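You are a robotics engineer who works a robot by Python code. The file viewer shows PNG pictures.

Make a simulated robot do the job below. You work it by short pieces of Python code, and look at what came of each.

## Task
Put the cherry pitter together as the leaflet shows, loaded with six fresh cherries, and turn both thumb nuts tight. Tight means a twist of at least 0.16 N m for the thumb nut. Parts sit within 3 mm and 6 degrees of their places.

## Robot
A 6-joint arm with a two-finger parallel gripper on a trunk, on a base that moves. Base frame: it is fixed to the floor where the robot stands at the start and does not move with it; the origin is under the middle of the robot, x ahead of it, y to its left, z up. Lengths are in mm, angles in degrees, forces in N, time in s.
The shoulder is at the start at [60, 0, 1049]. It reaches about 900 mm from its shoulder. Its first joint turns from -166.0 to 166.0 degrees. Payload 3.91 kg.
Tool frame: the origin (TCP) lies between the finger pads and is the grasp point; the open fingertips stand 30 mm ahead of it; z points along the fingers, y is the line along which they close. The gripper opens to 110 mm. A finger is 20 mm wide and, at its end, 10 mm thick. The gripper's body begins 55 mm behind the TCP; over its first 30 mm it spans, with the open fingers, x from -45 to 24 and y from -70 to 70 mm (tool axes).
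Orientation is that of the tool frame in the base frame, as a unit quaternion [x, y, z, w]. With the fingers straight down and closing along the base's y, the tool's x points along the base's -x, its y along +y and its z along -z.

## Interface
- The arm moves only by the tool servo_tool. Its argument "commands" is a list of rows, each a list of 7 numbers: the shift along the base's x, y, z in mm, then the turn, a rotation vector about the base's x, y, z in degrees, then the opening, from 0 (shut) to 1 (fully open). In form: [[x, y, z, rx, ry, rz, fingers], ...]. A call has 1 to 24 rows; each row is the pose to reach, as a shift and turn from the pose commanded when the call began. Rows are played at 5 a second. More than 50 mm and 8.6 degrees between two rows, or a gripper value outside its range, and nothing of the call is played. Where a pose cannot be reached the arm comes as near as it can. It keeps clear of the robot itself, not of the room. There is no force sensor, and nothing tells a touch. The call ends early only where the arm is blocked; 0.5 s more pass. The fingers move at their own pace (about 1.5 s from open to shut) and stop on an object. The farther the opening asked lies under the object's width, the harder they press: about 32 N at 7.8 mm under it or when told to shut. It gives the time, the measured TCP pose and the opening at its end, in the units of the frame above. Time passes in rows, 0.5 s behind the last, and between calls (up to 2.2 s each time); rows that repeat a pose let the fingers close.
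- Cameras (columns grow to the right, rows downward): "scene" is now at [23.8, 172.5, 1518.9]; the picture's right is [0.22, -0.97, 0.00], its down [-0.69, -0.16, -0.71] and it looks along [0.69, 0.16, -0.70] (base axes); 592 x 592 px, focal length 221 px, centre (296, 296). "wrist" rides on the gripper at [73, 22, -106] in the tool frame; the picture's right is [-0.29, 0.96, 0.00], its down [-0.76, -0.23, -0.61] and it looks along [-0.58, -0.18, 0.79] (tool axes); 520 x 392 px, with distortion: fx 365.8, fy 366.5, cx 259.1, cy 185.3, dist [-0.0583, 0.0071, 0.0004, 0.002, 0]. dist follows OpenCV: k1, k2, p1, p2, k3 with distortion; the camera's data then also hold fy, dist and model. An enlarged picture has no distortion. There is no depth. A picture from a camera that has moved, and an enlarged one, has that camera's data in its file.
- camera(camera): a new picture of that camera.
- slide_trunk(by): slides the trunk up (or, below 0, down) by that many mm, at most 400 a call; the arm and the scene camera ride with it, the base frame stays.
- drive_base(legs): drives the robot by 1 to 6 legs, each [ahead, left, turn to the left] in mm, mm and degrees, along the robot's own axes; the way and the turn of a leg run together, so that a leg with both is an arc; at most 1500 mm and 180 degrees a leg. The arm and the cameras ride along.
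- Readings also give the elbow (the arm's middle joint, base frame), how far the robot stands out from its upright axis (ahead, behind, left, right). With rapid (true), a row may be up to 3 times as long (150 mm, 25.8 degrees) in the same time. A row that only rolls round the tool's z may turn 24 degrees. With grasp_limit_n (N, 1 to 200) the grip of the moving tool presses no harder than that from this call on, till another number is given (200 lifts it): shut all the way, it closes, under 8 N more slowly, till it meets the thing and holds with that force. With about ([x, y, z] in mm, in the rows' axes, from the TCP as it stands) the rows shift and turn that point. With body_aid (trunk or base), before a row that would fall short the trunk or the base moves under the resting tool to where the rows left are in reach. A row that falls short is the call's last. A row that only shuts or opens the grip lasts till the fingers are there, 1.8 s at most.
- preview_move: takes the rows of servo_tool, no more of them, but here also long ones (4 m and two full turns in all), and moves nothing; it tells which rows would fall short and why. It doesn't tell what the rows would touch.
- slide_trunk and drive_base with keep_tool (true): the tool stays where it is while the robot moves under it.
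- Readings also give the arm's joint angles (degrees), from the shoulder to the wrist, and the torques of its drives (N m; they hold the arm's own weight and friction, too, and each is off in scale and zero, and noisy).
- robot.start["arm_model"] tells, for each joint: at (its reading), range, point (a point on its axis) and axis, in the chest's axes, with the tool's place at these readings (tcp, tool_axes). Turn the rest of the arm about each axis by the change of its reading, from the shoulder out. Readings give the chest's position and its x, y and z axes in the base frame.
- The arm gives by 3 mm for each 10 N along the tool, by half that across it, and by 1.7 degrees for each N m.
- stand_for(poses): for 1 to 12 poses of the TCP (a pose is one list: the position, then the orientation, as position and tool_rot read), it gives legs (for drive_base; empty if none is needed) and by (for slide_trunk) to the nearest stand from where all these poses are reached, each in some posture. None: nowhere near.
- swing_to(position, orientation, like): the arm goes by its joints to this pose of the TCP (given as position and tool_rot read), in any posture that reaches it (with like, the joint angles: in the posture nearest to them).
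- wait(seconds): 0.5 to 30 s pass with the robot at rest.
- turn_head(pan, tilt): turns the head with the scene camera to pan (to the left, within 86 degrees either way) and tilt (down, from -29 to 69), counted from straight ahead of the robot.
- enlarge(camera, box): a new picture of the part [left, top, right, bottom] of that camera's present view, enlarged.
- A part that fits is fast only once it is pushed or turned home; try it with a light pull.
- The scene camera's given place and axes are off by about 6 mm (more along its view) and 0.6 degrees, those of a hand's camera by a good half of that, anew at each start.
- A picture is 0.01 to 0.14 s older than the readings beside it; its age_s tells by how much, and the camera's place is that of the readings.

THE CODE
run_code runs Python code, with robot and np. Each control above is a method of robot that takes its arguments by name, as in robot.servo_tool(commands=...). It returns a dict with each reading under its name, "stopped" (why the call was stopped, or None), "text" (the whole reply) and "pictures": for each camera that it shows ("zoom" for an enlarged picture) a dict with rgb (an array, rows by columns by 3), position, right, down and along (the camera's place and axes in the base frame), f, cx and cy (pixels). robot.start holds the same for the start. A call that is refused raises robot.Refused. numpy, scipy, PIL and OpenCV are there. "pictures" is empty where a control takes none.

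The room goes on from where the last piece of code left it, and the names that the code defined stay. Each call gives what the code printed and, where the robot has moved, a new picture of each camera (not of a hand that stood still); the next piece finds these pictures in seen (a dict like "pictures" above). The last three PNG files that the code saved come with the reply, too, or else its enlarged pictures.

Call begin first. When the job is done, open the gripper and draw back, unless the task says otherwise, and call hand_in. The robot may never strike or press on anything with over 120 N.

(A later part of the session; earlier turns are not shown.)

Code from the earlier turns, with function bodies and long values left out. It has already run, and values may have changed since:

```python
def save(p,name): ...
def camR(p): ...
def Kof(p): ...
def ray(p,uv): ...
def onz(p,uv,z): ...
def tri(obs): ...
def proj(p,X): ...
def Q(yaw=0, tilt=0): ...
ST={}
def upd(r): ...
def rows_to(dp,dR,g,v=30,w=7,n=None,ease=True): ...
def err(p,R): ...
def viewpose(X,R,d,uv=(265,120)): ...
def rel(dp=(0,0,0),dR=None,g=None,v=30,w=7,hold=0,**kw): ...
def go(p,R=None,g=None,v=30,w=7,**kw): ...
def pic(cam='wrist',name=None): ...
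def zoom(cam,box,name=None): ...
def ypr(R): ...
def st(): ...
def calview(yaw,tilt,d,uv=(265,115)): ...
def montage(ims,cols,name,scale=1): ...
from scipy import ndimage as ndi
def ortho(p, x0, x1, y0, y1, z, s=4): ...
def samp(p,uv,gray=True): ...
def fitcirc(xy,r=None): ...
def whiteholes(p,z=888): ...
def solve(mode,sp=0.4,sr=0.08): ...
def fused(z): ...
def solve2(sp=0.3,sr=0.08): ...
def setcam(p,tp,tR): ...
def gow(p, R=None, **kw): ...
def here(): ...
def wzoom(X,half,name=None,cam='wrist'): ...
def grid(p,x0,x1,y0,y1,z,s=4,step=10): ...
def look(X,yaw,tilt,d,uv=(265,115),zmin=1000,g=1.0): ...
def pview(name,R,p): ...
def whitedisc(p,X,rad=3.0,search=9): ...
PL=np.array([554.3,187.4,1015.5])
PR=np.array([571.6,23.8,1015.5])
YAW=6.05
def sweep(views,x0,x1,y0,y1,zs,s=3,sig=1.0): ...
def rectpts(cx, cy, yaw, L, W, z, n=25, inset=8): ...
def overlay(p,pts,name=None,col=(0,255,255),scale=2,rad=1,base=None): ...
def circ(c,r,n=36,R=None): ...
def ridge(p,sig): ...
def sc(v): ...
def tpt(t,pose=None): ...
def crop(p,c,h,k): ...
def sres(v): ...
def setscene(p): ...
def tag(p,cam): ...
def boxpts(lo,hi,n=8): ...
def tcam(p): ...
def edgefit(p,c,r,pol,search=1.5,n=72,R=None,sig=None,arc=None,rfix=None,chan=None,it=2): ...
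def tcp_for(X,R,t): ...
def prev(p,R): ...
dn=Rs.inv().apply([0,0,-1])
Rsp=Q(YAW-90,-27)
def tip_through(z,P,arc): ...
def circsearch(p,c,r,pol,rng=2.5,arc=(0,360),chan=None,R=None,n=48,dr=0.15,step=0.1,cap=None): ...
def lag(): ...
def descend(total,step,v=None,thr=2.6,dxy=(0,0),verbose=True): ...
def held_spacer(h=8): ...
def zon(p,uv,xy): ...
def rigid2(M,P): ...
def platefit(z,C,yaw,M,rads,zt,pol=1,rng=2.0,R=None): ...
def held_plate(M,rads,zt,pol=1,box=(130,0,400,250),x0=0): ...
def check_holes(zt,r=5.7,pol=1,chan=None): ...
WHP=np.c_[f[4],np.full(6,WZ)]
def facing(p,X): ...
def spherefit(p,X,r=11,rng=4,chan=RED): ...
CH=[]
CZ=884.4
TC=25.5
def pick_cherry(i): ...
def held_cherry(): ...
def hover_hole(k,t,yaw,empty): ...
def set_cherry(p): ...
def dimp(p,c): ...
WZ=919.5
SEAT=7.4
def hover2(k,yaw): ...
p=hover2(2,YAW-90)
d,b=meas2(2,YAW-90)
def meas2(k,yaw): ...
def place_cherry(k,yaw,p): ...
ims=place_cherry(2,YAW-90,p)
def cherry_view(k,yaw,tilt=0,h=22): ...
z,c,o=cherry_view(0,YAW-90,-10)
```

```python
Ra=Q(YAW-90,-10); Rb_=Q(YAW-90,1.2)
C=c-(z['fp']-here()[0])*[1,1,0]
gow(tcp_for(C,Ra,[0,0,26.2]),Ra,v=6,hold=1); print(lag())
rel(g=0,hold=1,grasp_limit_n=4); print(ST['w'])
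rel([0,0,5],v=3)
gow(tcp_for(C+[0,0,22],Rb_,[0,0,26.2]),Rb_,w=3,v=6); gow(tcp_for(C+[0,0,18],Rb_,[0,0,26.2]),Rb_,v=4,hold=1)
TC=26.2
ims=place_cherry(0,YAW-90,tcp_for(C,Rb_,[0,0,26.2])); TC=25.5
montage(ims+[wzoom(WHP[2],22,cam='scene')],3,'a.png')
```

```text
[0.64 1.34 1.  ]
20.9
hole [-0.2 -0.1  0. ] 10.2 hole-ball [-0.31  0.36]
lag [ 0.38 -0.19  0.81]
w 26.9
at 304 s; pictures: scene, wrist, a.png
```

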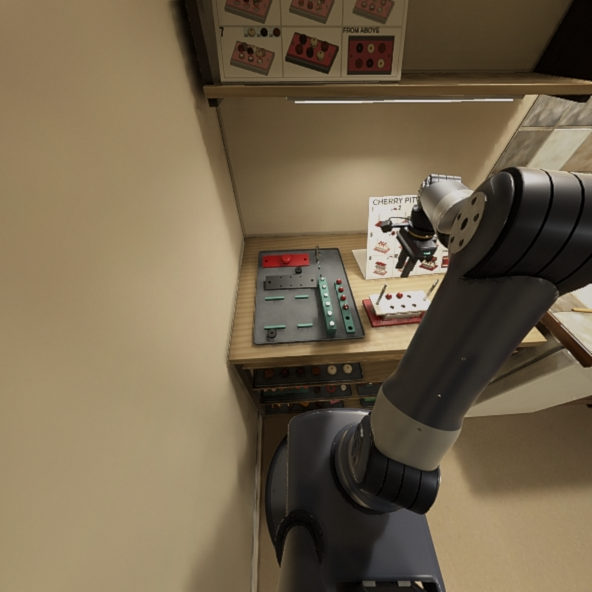

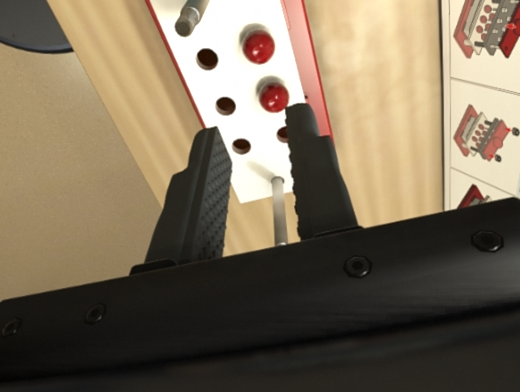

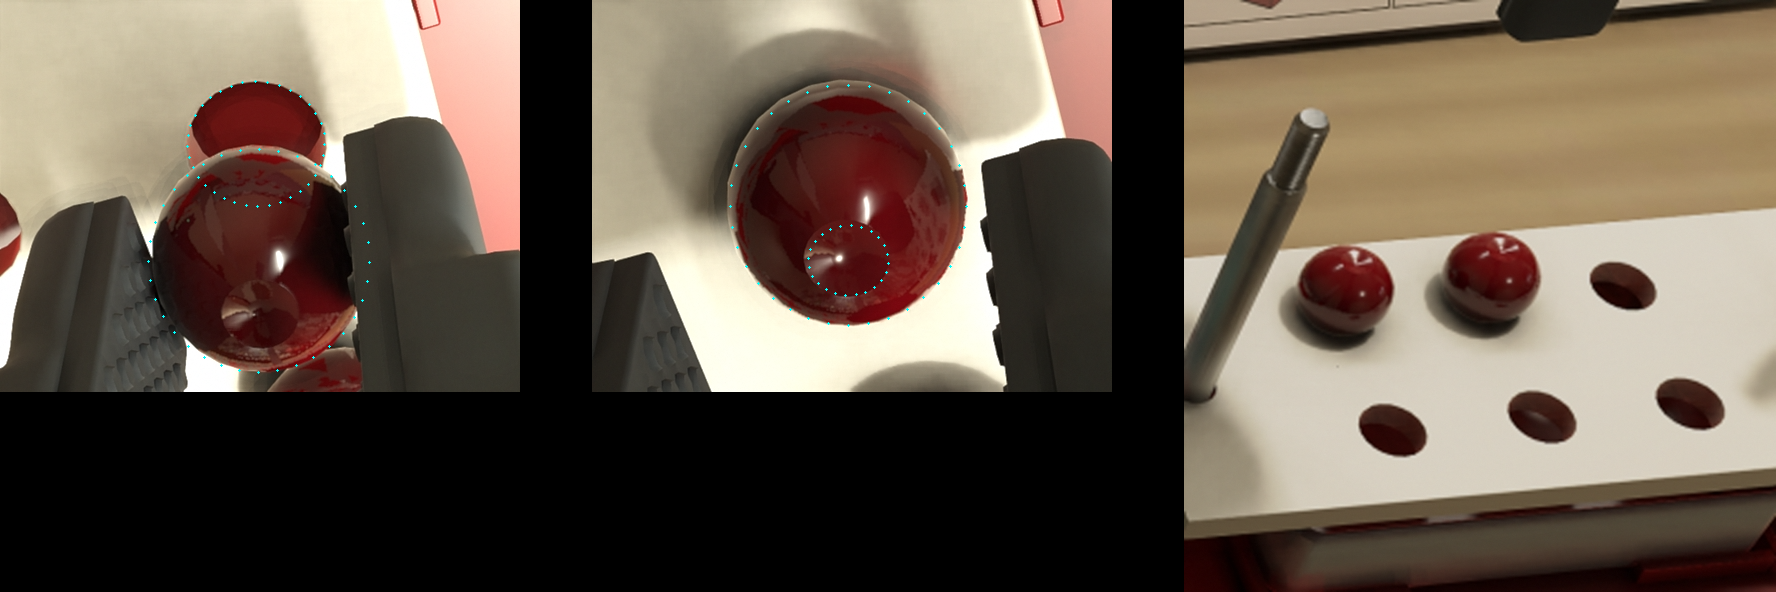

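```python
def pick_cherry(i):
    X=np.r_[CH[i][:2],CZ]; R=Q(3.5,0)
    if here()[0][2]<1065 and here()[0][1]<250: gow(np.r_[here()[0][:2],1070])
    gow([X[0],X[1],1070],R,g=35/110,v=35,w=8)
    gow([X[0],X[1],950],R,v=30); gow([X[0],X[1],930],R,v=10,hold=1)
    z=wzoom(X,40); a,rr,e,n=spherefit(z,X,11.2,rng=3); a=onz(z,proj(z,a)[0],CZ); a=a-(z['fp']-here()[0]); print('seen',a-X,rr,e,n)
    assert np.linalg.norm(a-X)<3 and abs(rr-11.2)<0.5
    gow([a[0],a[1],CZ+TC],R,v=9,hold=1)
    rel(g=0,hold=1,grasp_limit_n=4); print('w',ST['w'])
    rel([0,0,15],v=6); rel([0,0,45])
    return held_cherry()
out=[]
for i,k,yaw in [(2,4,YAW+90),(3,1,YAW-90)]:
    t,a=pick_cherry(i); p=hover2(k,yaw); out+=place_cherry(k,yaw,p)
montage(out,2,'a.png'); wzoom(WHP[2],30,'b.png',cam='scene')
```

```text
seen [-0.42  0.73  0.87] 11.29 0.04 66
w 21.7
in hand [ 0.45 -0.07 25.5 ] 4.72 w 21.7
hole [0.4 1.3 0. ] 8.19 hole-ball [0.8  1.68]
lag [-0.62  0.8  -0.5 ]
w 27.5
seen [-0.1   0.74  0.26] 11.33 0.06 70
w 20.9
in hand [ 0.21 -0.46 25.5 ] 3.96 w 20.9
hole [-0.3  0.3  0. ] 6.26 hole-ball [-0.96  0.44]
lag [ 1.01 -0.82  0.1 ]
w 27.9
at 348 s; pictures: scene, wrist, a.png, b.png
```

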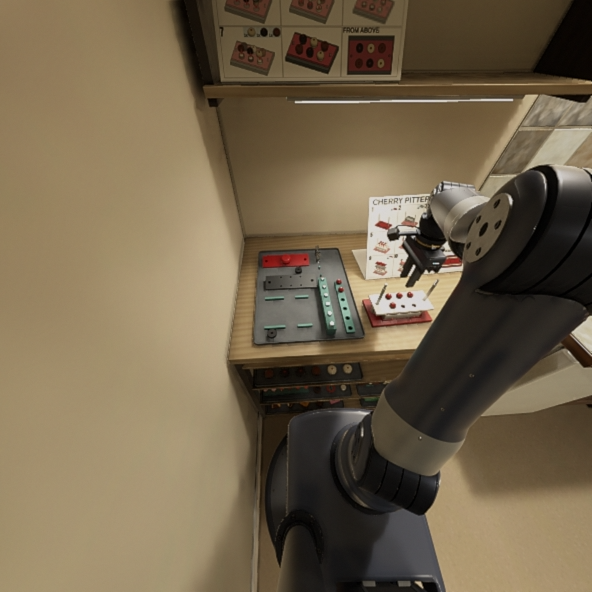

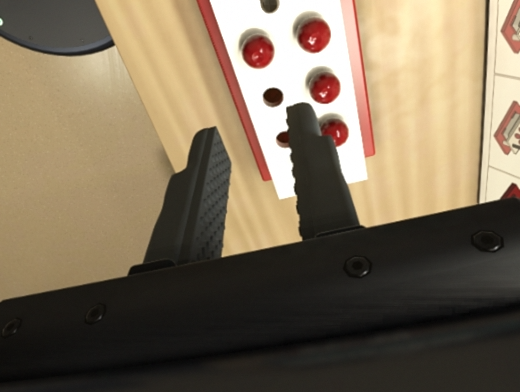

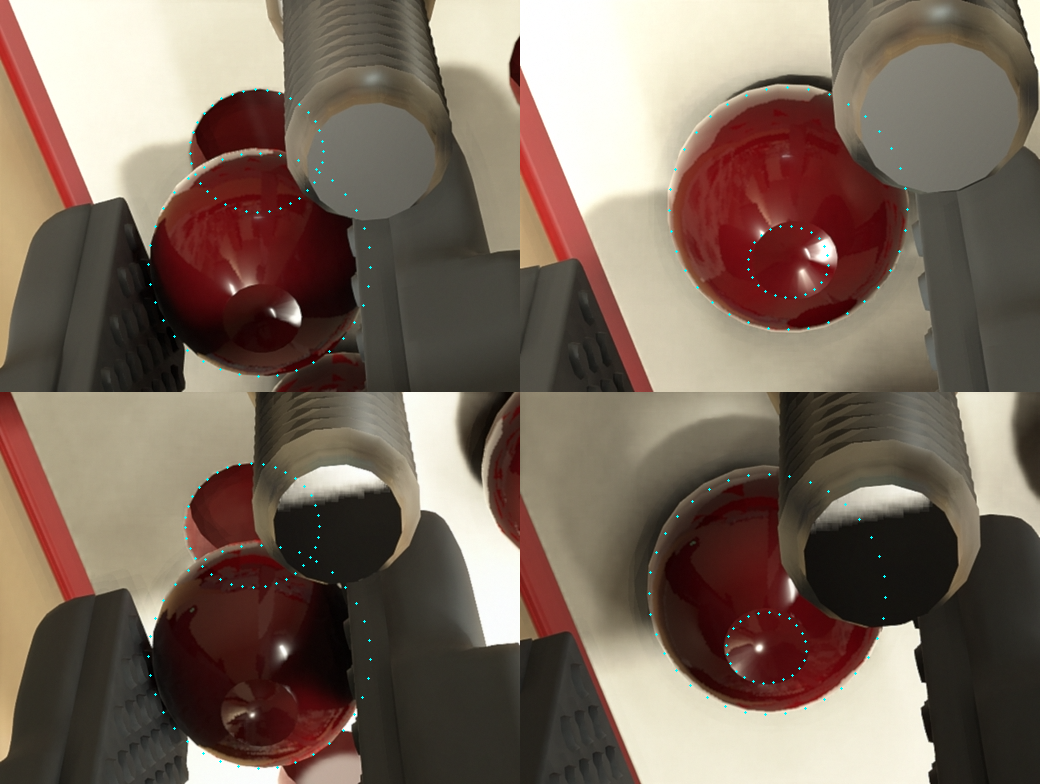

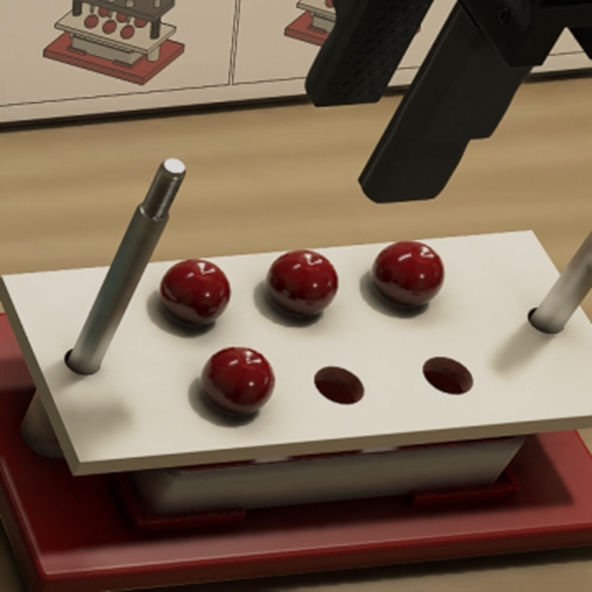

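```python
out=[]
for i,k,yaw in [(4,3,YAW-90),(5,5,YAW+90)]:
    t,a=pick_cherry(i); p=hover2(k,yaw); out+=place_cherry(k,yaw,p)
montage(out,2,'a.png')
R=Q(YAW+45,-15); gow(viewpose([563,105,925],R,290,(262,115)),R,hold=1,g=1); st()
z=wzoom([[530,50,925],[600,50,925],[520,160,925],[595,160,925]],5); 
pts=np.concatenate([circ(h+[0,0,SEAT+10.2],3.6,16) for h in WHP]); overlay(z,pts,'b.png',scale=2)
```

```text
seen [-0.32  0.13  0.52] 11.31 0.04 72
w 21.2
in hand [ 0.12 -0.17 25.5 ] 3.87 w 21.2
hole [-0.4  0.8  0. ] 10.31 hole-ball [-1.04  0.65]
lag [ 1.07 -0.09 -0.8 ]
w 27.2
seen [-1.1   0.76 -0.18] 11.35 0.05 72
w 21.4
in hand [ 0.07 -0.03 25.5 ] 3.87 w 21.4
hole [-0.6  0.9  0. ] 11.95 hole-ball [-0.73  0.58]
lag [ 1.17 -0.08  0.3 ]
w 27.7
cmd [ 548.64  106.12 1085.64] [ 50.84 -14.99   0.05] | meas-cmd [-0.84 -0.42  0.46] [-0.03  0.25  0.05] w 110.2 j [18.8, 29.2, 0.0, 72.4, -14.2, 84.0, -67.7] t 392.1 trunk 101.0
at 392 s; pictures: scene, wrist, a.png, b.png
```

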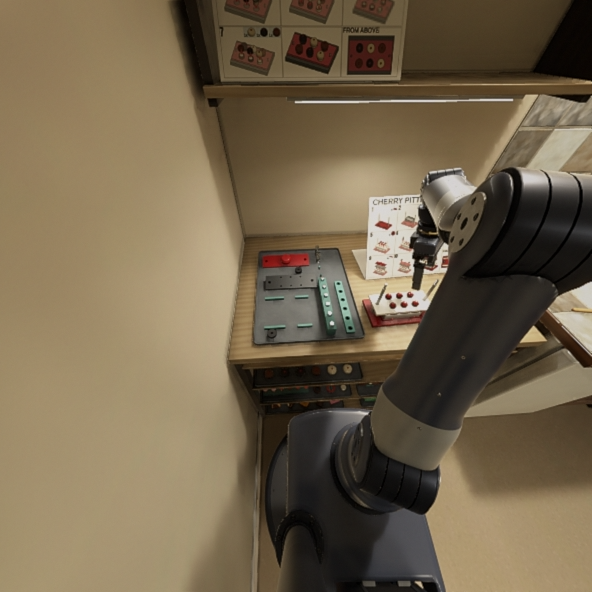

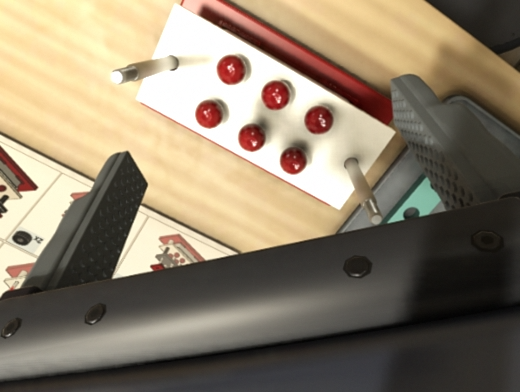

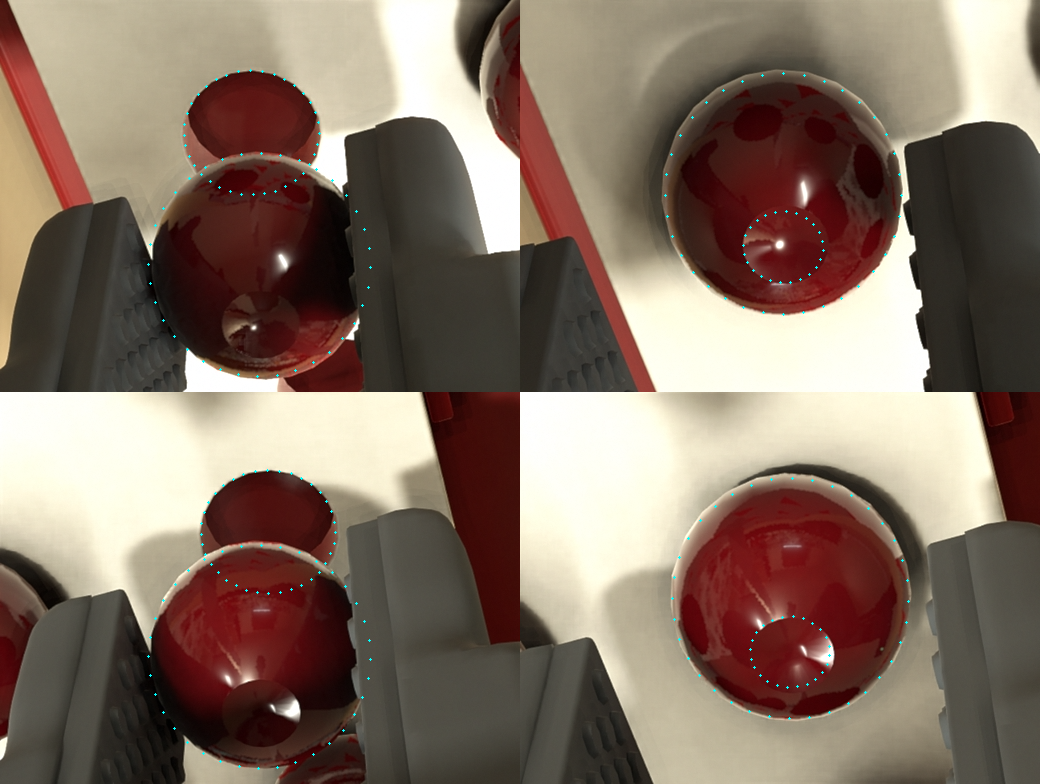

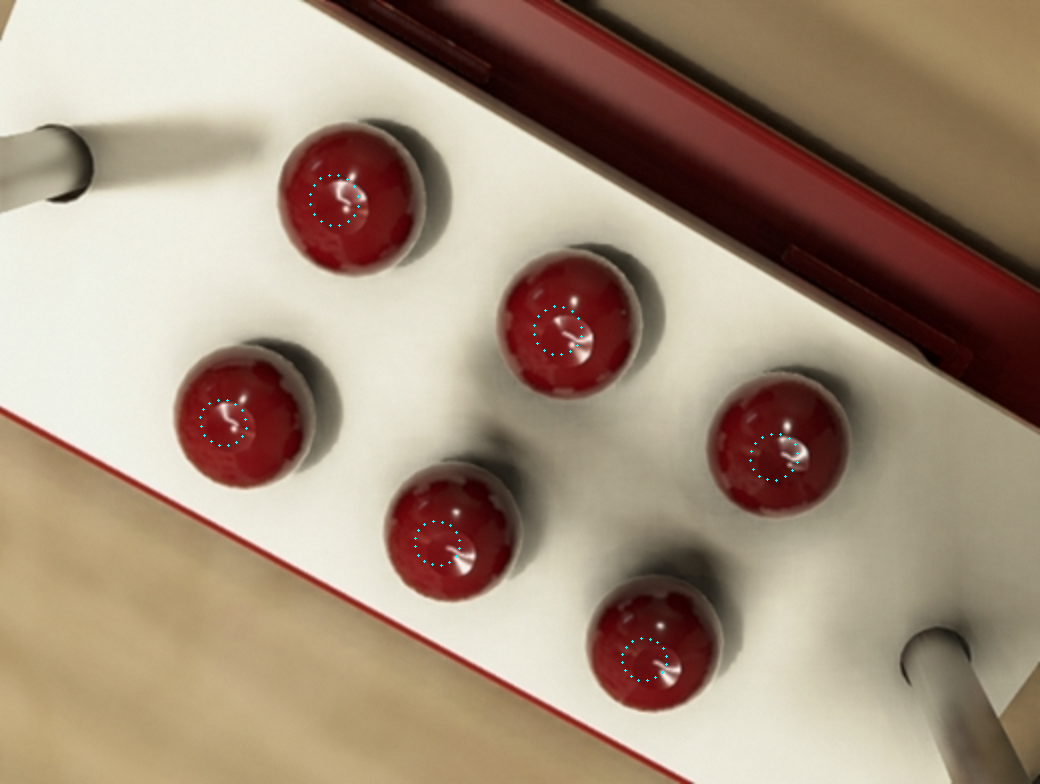

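```python
SG=[np.array([830.4,362.9,907.5]),np.array([875.1,366,907.5])]
Rg=Q(-150,-27)
gow([560,280,1100],Q(-40,0),g=28/110)
gow([660,340,1080],Q(-130,-27))
gow(tcp_for(SG[0]+[0,0,70],Rg,[0,0,24]),Rg); st()
gow(tcp_for(SG[0]+[0,0,25],Rg,[0,0,24]),Rg,v=15,hold=1); st()
z=wzoom(SG[0],30); zb=wzoom(SG[1],30); zs=wzoom(SG[0]-[0,0,15],14,cam='scene')
save(overlay(z,np.r_[circ(SG[0],7.5),circ(SG[0]-[0,0,43],7.5)]),'a.png'); montage([zb,zs],2,'b.png')
```

```text
cmd [822.3  358.48 997.66] [-150.24  -26.99   -0.05] | meas-cmd [-2.    0.02  0.04] [-0.21 -0.14  0.33] w 28.2 j [-1.0, 55.8, 0.0, 45.8, 15.5, 55.3, 144.6] t 402.0 trunk 101.0
cmd [822.3  358.48 952.66] [-150.24  -26.99   -0.05] | meas-cmd [-1.2  -0.58  1.84] [-0.21 -0.14  0.33] w 28.2 j [-1.1, 58.7, 0.0, 48.4, 16.6, 50.0, 142.7] t 403.0 trunk 101.0
at 403 s; pictures: scene, wrist, a.png, b.png
```

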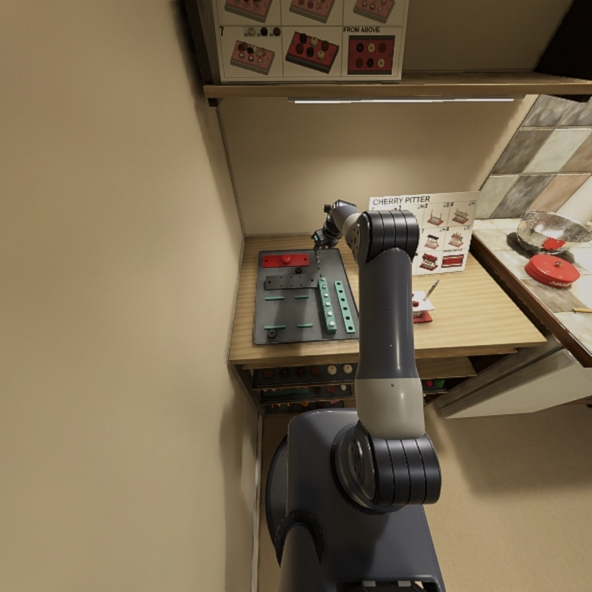

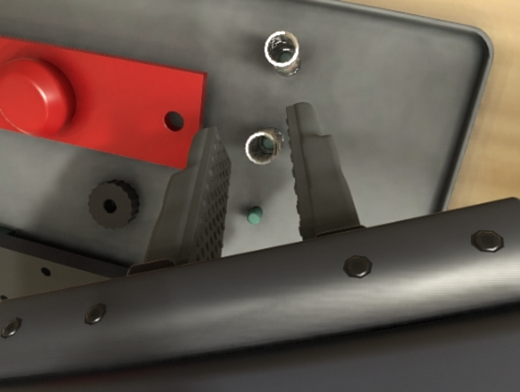

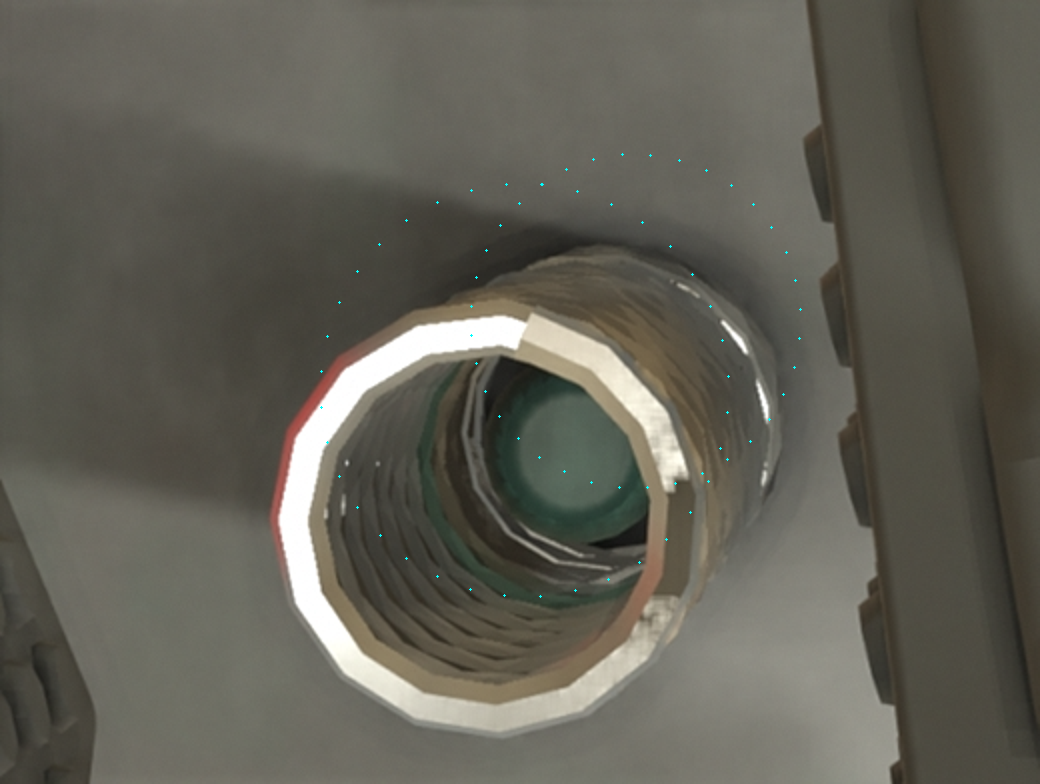

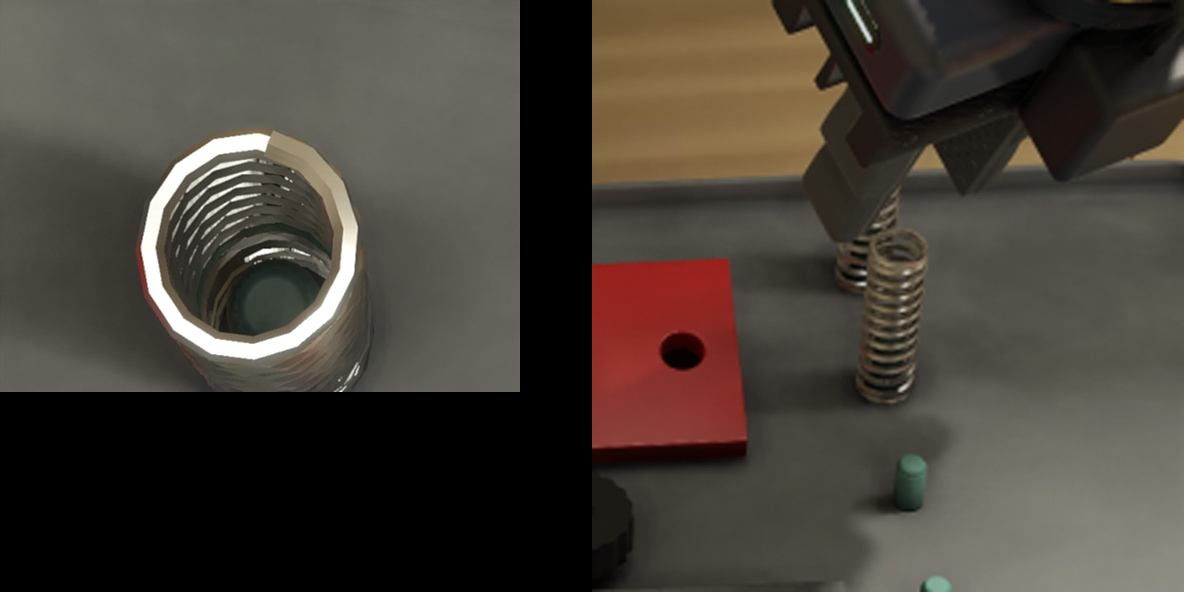

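```python
X,e=tri([(z,(246,258)),(zs,(306,245))]); print(X,e)
def ringfit(p,X,ro=7.7,ri=5.9,rng=2.0):
    # bright wire ring: outer and inner edge together
    c=np.array(X,float); im=ndi.gaussian_filter(p['rgb'].astype(np.float32).mean(2),1.0)
    th=np.linspace(0,2*np.pi,60,endpoint=False); U=np.c_[np.cos(th),np.sin(th),0*th]
    o=np.arange(-rng,rng+1e-6,0.1); DX,DY=np.meshgrid(o,o,indexing='ij'); D=np.c_[DX.ravel(),DY.ravel(),0*DX.ravel()]
    def S(r):
        uv=proj(p,(c+D[:,None]+r*U[None]).reshape(-1,3)); return ndi.map_coordinates(im,[uv[:,1],uv[:,0]],order=1,mode='nearest').reshape(len(D),-1)
    rm=(ro+ri)/2; G=(S(rm-0.3)+S(rm+0.3))/2-(S(ro+0.2)+S(ri-0.2))/2
    s=(np.sign(G)*np.sqrt(np.abs(G))).mean(1); k=s.argmax(); return c+D[k],round(float(s[k]),2)
a=ringfit(z,X); print(a); b=ringfit(zb,onz(zb,(249,246),X[2])); print(b)
print('bottom',zon(zs,(293,388),X))
montage([overlay(z,np.r_[circ(a[0],7.7),circ(a[0],5.9),circ(a[0]*[1,1,0]+[0,0,865],7.7)],scale=1),overlay(zb,np.r_[circ(b[0],7.7),circ(b[0],5.9)],scale=1),overlay(zs,np.r_[circ(a[0],7.7),circ(a[0]*[1,1,0]+[0,0,865],7.7)],scale=1)],3,'a.png')
```

```text
[826.34 362.31 912.47] [np.float64(0.028456957626931945), np.float64(0.028456957626994777)]
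(array([826.04, 362.51, 912.47]), 10.05)
(array([871.01, 365.51, 912.47]), 11.77)
bottom [826.27 361.79 863.96]
at 403 s; pictures: a.png
```

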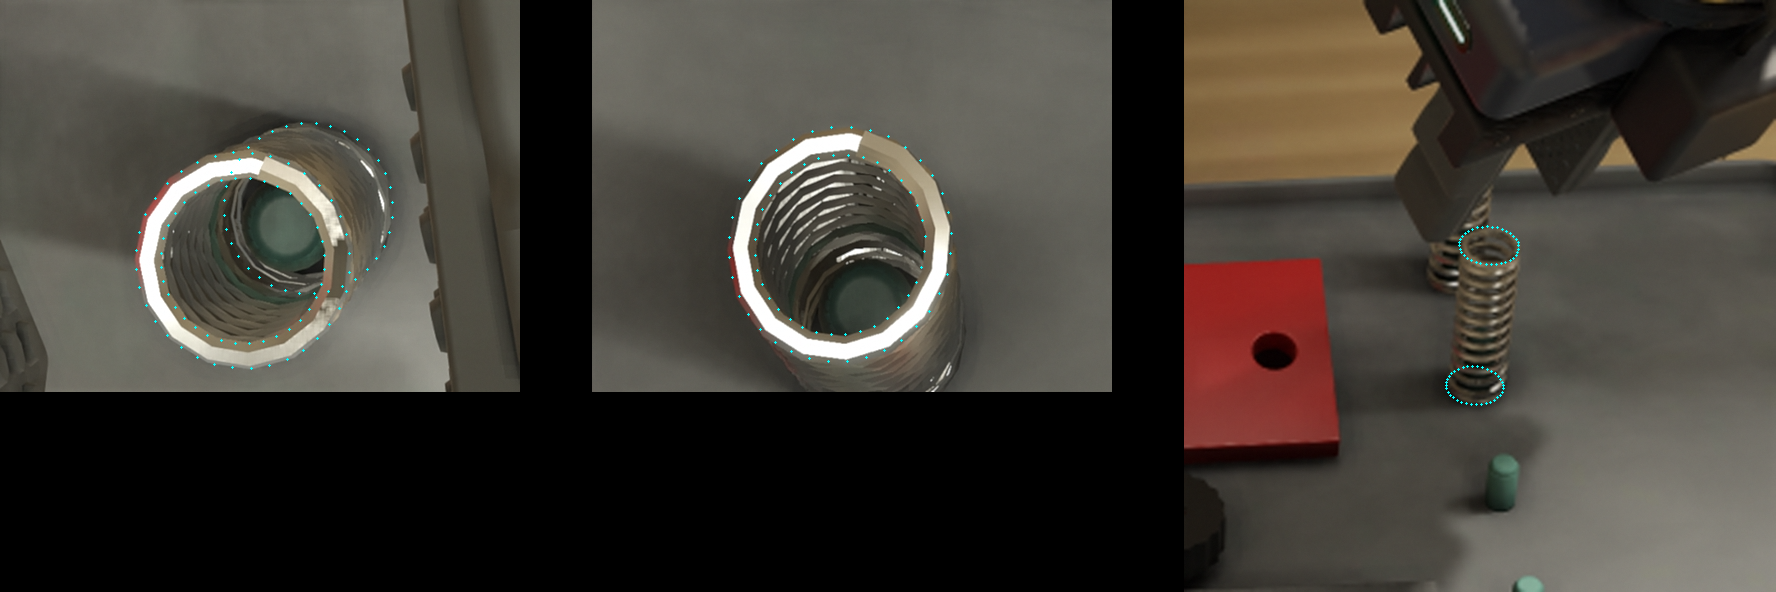

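```python
SG=[np.array([826.05,362.5,912.5]),np.array([871.0,365.5,912.5])]
def pick_spring(i):
    X=SG[i]
    gow(tcp_for(X+[0,0,22],Rg,[0,0,23]),Rg,v=15,g=26/110); gow(tcp_for(X+[0,0,14],Rg,[0,0,23]),Rg,v=5,hold=1)
    z=wzoom(X,30); a,s_=ringfit(z,X,7.5,5.8); a=a-(z['fp']-here()[0])*[1,1,0]; print('seen',a-X,s_)
    assert s_>4 and np.linalg.norm(a-X)<2
    gow(tcp_for(a-[0,0,10],Rg,[0,0,23]),Rg,v=8,hold=1)
    rel(g=0,hold=1,grasp_limit_n=10); st()
    rel([0,0,24],v=6); rel([0,0,50],hold=1)
    return held_spring()
def held_spring():
    X=tpt([0,0,23])+[0,0,10]; z=wzoom(X,32); a,s_=ringfit(z,X,7.5,5.8)
    t=z['fR'].inv().apply(a-z['fp']); print('top in tool',t,s_,'w',ST['w'])
    return z,t,a
z,tG,X=pick_spring(0)
zs=wzoom(X-[0,0,20],16,cam='scene')
pts=np.r_[circ(X,7.5),circ(X-[0,0,48],5.8)]
montage([overlay(z,pts,scale=2),overlay(zs,np.r_[circ(X,7.5),circ(X-[0,0,48],7.5)],scale=1)],2,'a.png')
```

```text
seen [0.33 0.08 0.  ] 9.57
cmd [818.67 358.39 921.77] [-150.24  -26.99   -0.05] | meas-cmd [-2.57  0.41  1.73] [-0.31 -0.31  0.43] w 15.2 j [-1.1, 60.2, 0.0, 51.1, 17.6, 45.8, 141.0] t 407.5 trunk 101.0
top in tool [ 5.17  0.18 13.84] 8.05 w 15.2
at 410 s; pictures: scene, wrist
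```

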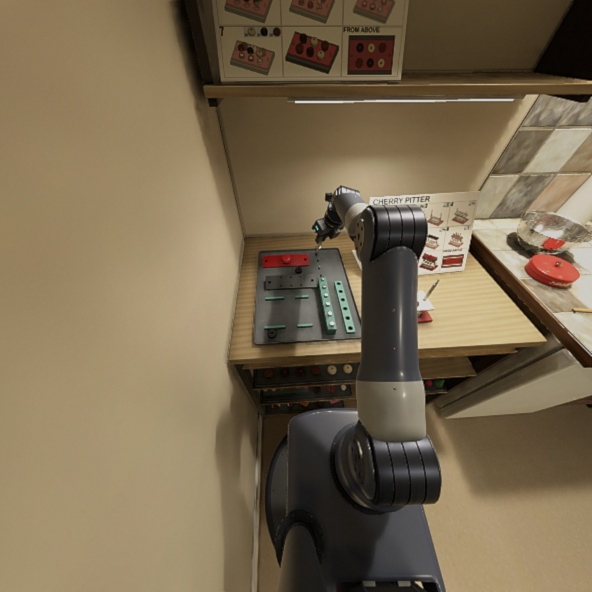

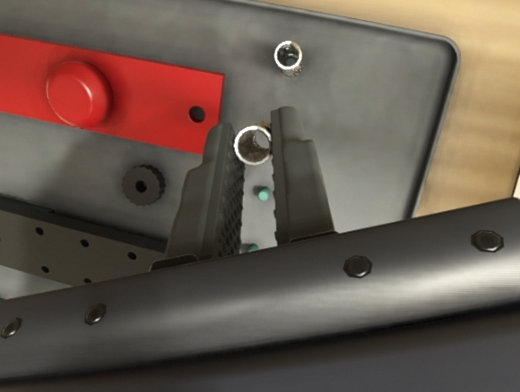

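```python
def spring_to(P):
    global tGb
    tGb=tG+48*dn
    gow([700,340,1120],Q(-120,-27))
    gow(tcp_for(P+[0,0,42],Rsp,tGb),Rsp)
    gow(tcp_for(P+[0,0,4],Rsp,tGb),Rsp,v=12,hold=1); st()
    return spring_look(P)
def spring_look(P):
    z,t,X=held_spring(); zs=wzoom(P+[0,0,12],14,cam='scene')
    o=overlay(z,np.r_[circ(X,7.5),circ(X-[0,0,48],5.8)],scale=2); overlay(z,circ(P-[0,0,1],4),'a.png',base=o,col=(255,0,0))
    o=overlay(zs,np.r_[circ(X,7.5),circ(X-[0,0,48],7.5)],scale=1); overlay(zs,circ(P-[0,0,1],4),'b.png',base=o,col=(255,0,0),scale=1)
    print('spring-post',X[:2]-P[:2]); return z,zs,X
z,zs,X=spring_to(PR)
```

```text
cmd [ 573.9    13.98 1076.26] [-84.18 -27.04  -0.03] | meas-cmd [-1.7  -0.28  0.74] [-0.09 -0.04  0.09] w 15.2 j [40.1, 48.8, 0.0, 44.8, 19.2, 105.5, 46.0] t 416.0 trunk 101.0
top in tool [ 5.27  0.27 14.12] 4.03 w 15.2
spring-post [-0.04  0.63]
at 416 s; pictures: scene, wrist, a.png, b.png
```

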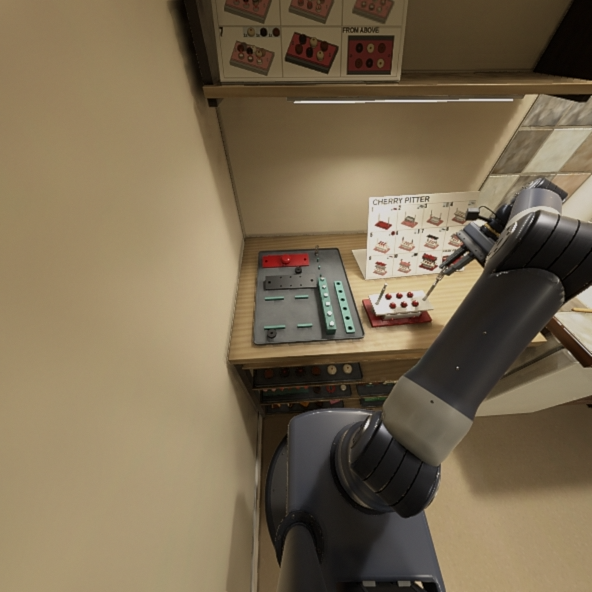

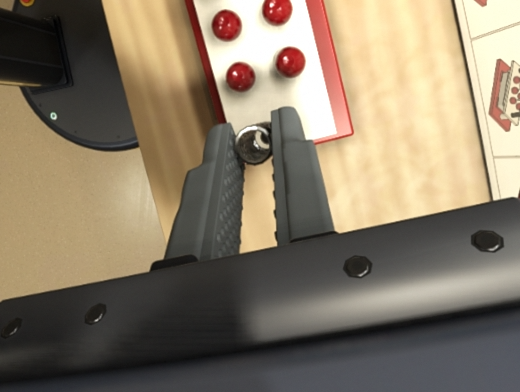

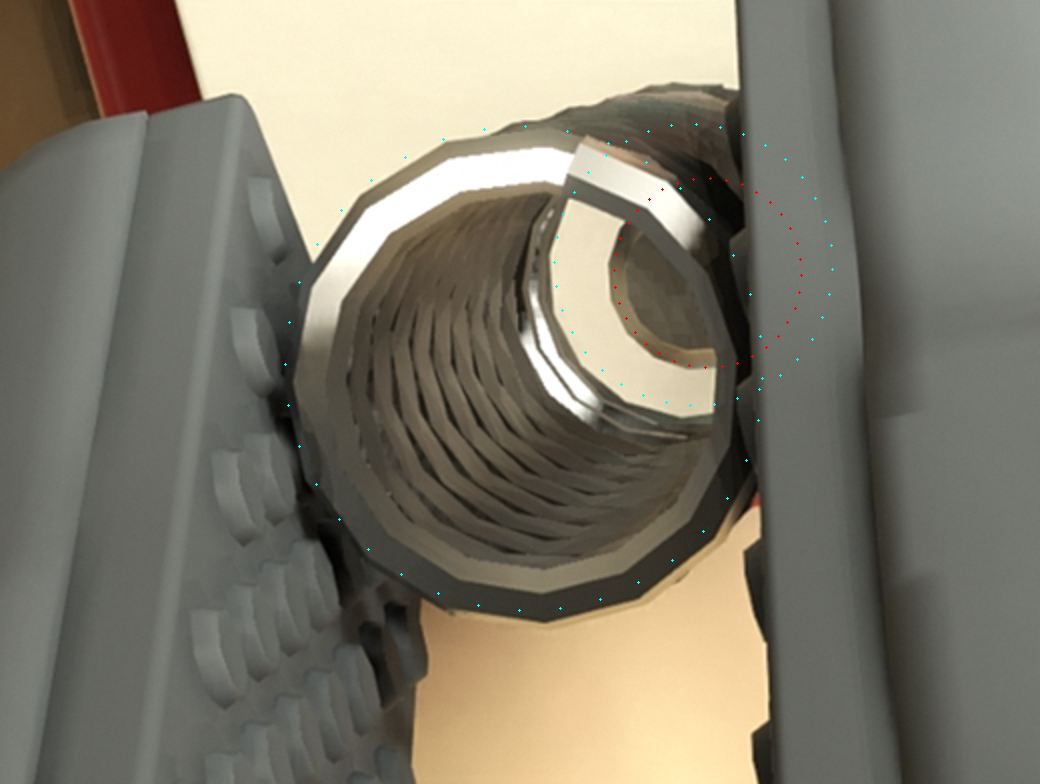

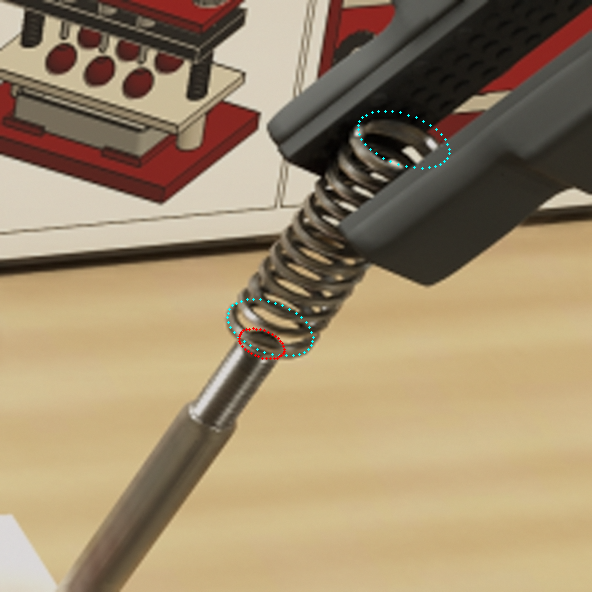

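```python
def spring_down(dxy):
    rel([dxy[0],dxy[1],-2],v=2)
    ok=descend(30,5,thr=2.4)
    z,t,X=held_spring()
    if not ok or np.linalg.norm(t-tG)>1.5: save(z,'a.png'); return False
    ok=descend(56,11.2,v=5)
    if ok: ok=descend(11.5,3,v=2,thr=2.2)
    st(); return ok
ok=spring_down((0.2,-0.3))
montage([pic('wrist'),wzoom(PR-[0,0,60],22,cam='scene')],2,'b.png')
```

```text
ok [ 572.76   12.65 1045.48] [[0.5, 0.4, -0.4], [1.0, -0.8, -0.5], [1.4, 0.8, 0.0], [0.3, -1.2, 1.0], [0.0, 0.6, -1.4], [0.0, 1.3, -0.1]]
top in tool [ 5.29  0.31 14.19] 4.28 w 15.2
ok [572.76  12.65 989.48] [[0.5, 0.4, 0.0], [0.1, 1.7, -0.3], [0.4, 0.7, 0.2], [-0.2, 0.7, -0.2], [0.6, 0.7, 0.6]]
ok [572.76  12.65 977.98] [[0.6, -0.1, -0.7], [0.6, 0.2, -0.6], [0.7, -0.3, 0.4], [0.7, 0.6, 0.4]]
cmd [574.1   13.68 976.76] [-84.18 -27.04  -0.03] | meas-cmd [-0.6  -0.38  1.64] [-0.03 -0.09 -0.01] w 15.2 j [40.1, 53.8, 0.0, 53.3, 18.5, 92.8, 41.7] t 429.7 trunk 101.0
at 430 s; pictures: scene, wrist, b.png
```

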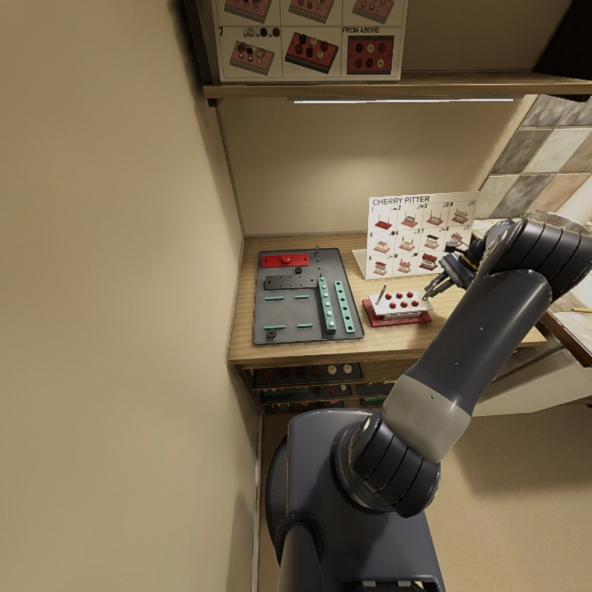

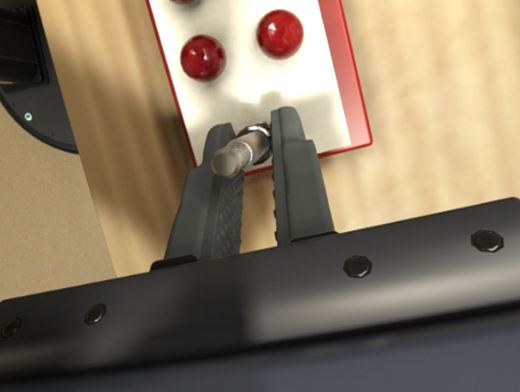

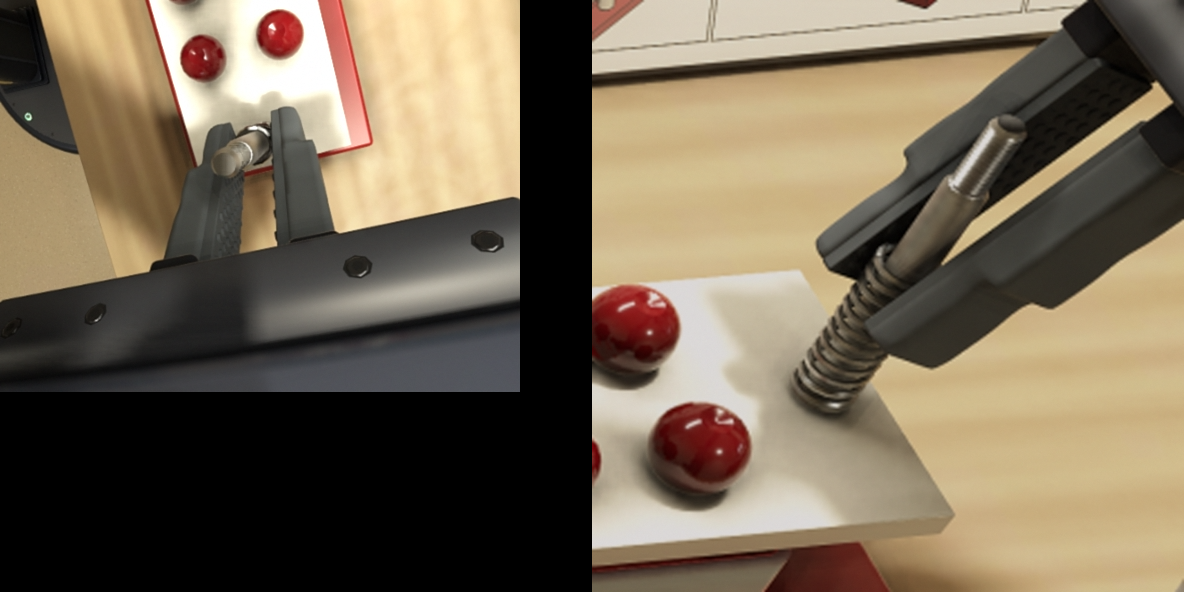

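```python
rel(g=28/110,hold=1); rel([0.3,-3,20],v=8); rel([0,0,105],v=25)
gow([660,340,1105],Q(-130,-27))
gow(tcp_for(SG[1]+[0,0,70],Rg,[0,0,23]),Rg); st()
z,tG,X=pick_spring(1)
assert 13<ST['w']<17
z,zs,X=spring_to(PL)
```

```text
cmd [ 863.3   361.3  1001.77] [-150.24  -26.99   -0.05] | meas-cmd [-1.   -0.4   1.03] [-0.29  0.07  0.45] w 28.6 j [-1.2, 64.4, 0.0, 28.5, 13.9, 63.8, 147.4] t 438.3 trunk 101.0
seen [-0.28  0.39  0.  ] 9.24
cmd [863.02 361.69 921.77] [-150.24  -26.99   -0.05] | meas-cmd [-0.22 -2.19  0.13] [-0.3   0.18  0.35] w 15.4 j [-1.2, 68.7, 0.0, 34.0, 15.4, 54.4, 144.7] t 443.5 trunk 101.0
top in tool [ 5.19  0.09 13.57] 8.53 w 15.4
cmd [ 556.69  177.69 1076.01] [-84.18 -27.04  -0.03] | meas-cmd [-1.19 -1.69  0.69] [ 0.16 -0.    0.34] w 15.4 j [26.5, 31.8, 0.0, 73.0, 22.7, 90.5, 54.4] t 451.0 trunk 101.0
top in tool [ 5.89 -0.06 14.33] 3.47 w 15.4
spring-post [-0.05  0.55]
at 451 s; pictures: scene, wrist, a.png, b.png
```

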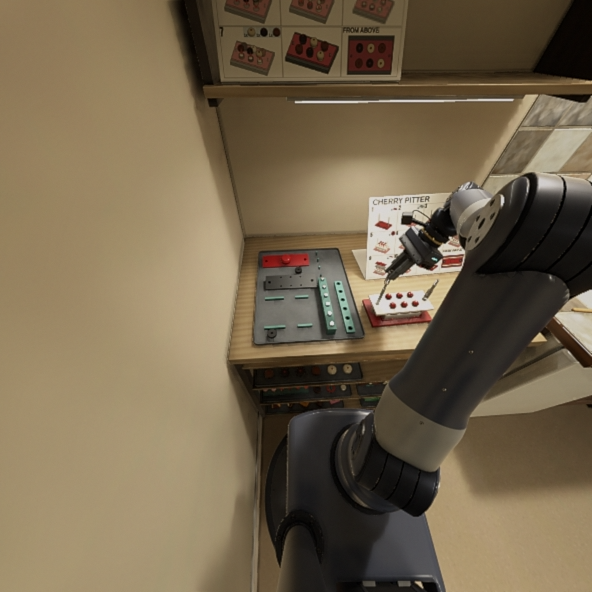

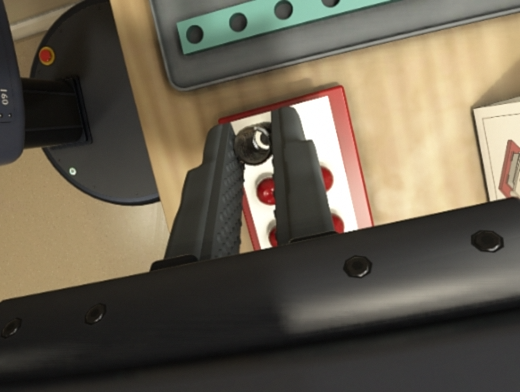

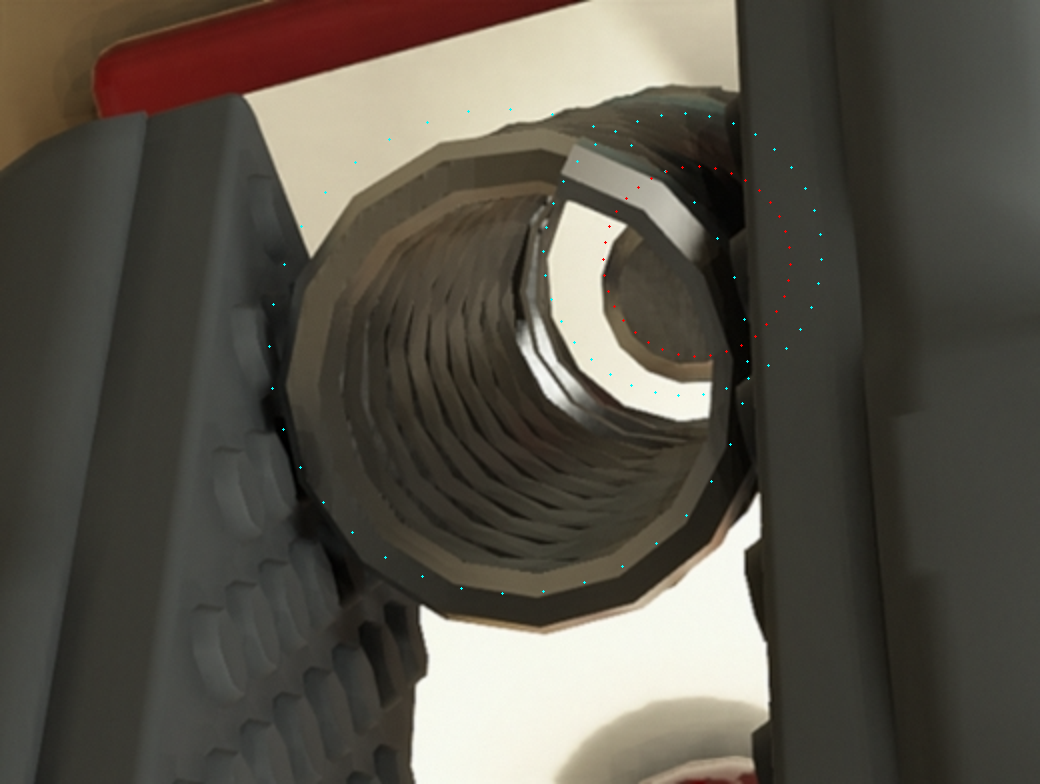

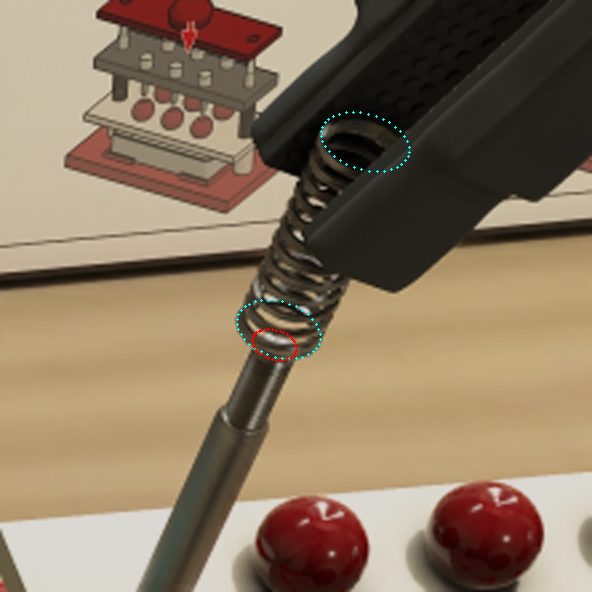

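```python
ok=spring_down((0.0,-0.55))
montage([pic('wrist'),wzoom(PL-[0,0,60],22,cam='scene')],2,'b.png')
```

```text
ok [ 555.35  176.11 1045.24] [[-0.4, -0.4, -0.1], [0.0, -1.7, -0.2], [0.0, -0.9, 0.7], [1.1, 0.2, -0.5], [1.3, -0.4, 1.2], [0.4, 0.7, -0.9]]
top in tool [ 5.77 -0.08 14.35] 4.16 w 15.4
ok [555.35 176.11 989.24] [[1.0, 0.1, -1.0], [-0.6, -0.2, -0.1], [1.0, -0.3, -1.5], [0.1, -0.9, -1.4], [-0.5, 0.1, -0.1]]
ok [555.35 176.11 977.74] [[0.5, -0.7, -0.3], [-0.8, 0.9, -0.8], [1.3, -0.9, -1.0], [0.4, -0.9, -0.7]]
cmd [556.69 177.14 976.51] [-84.18 -27.04  -0.03] | meas-cmd [-0.89 -1.94  0.49] [ 0.16 -0.    0.34] w 15.4 j [26.6, 39.0, 0.0, 80.4, 23.3, 77.1, 48.7] t 465.2 trunk 101.0
at 465 s; pictures: scene, wrist, b.png
```

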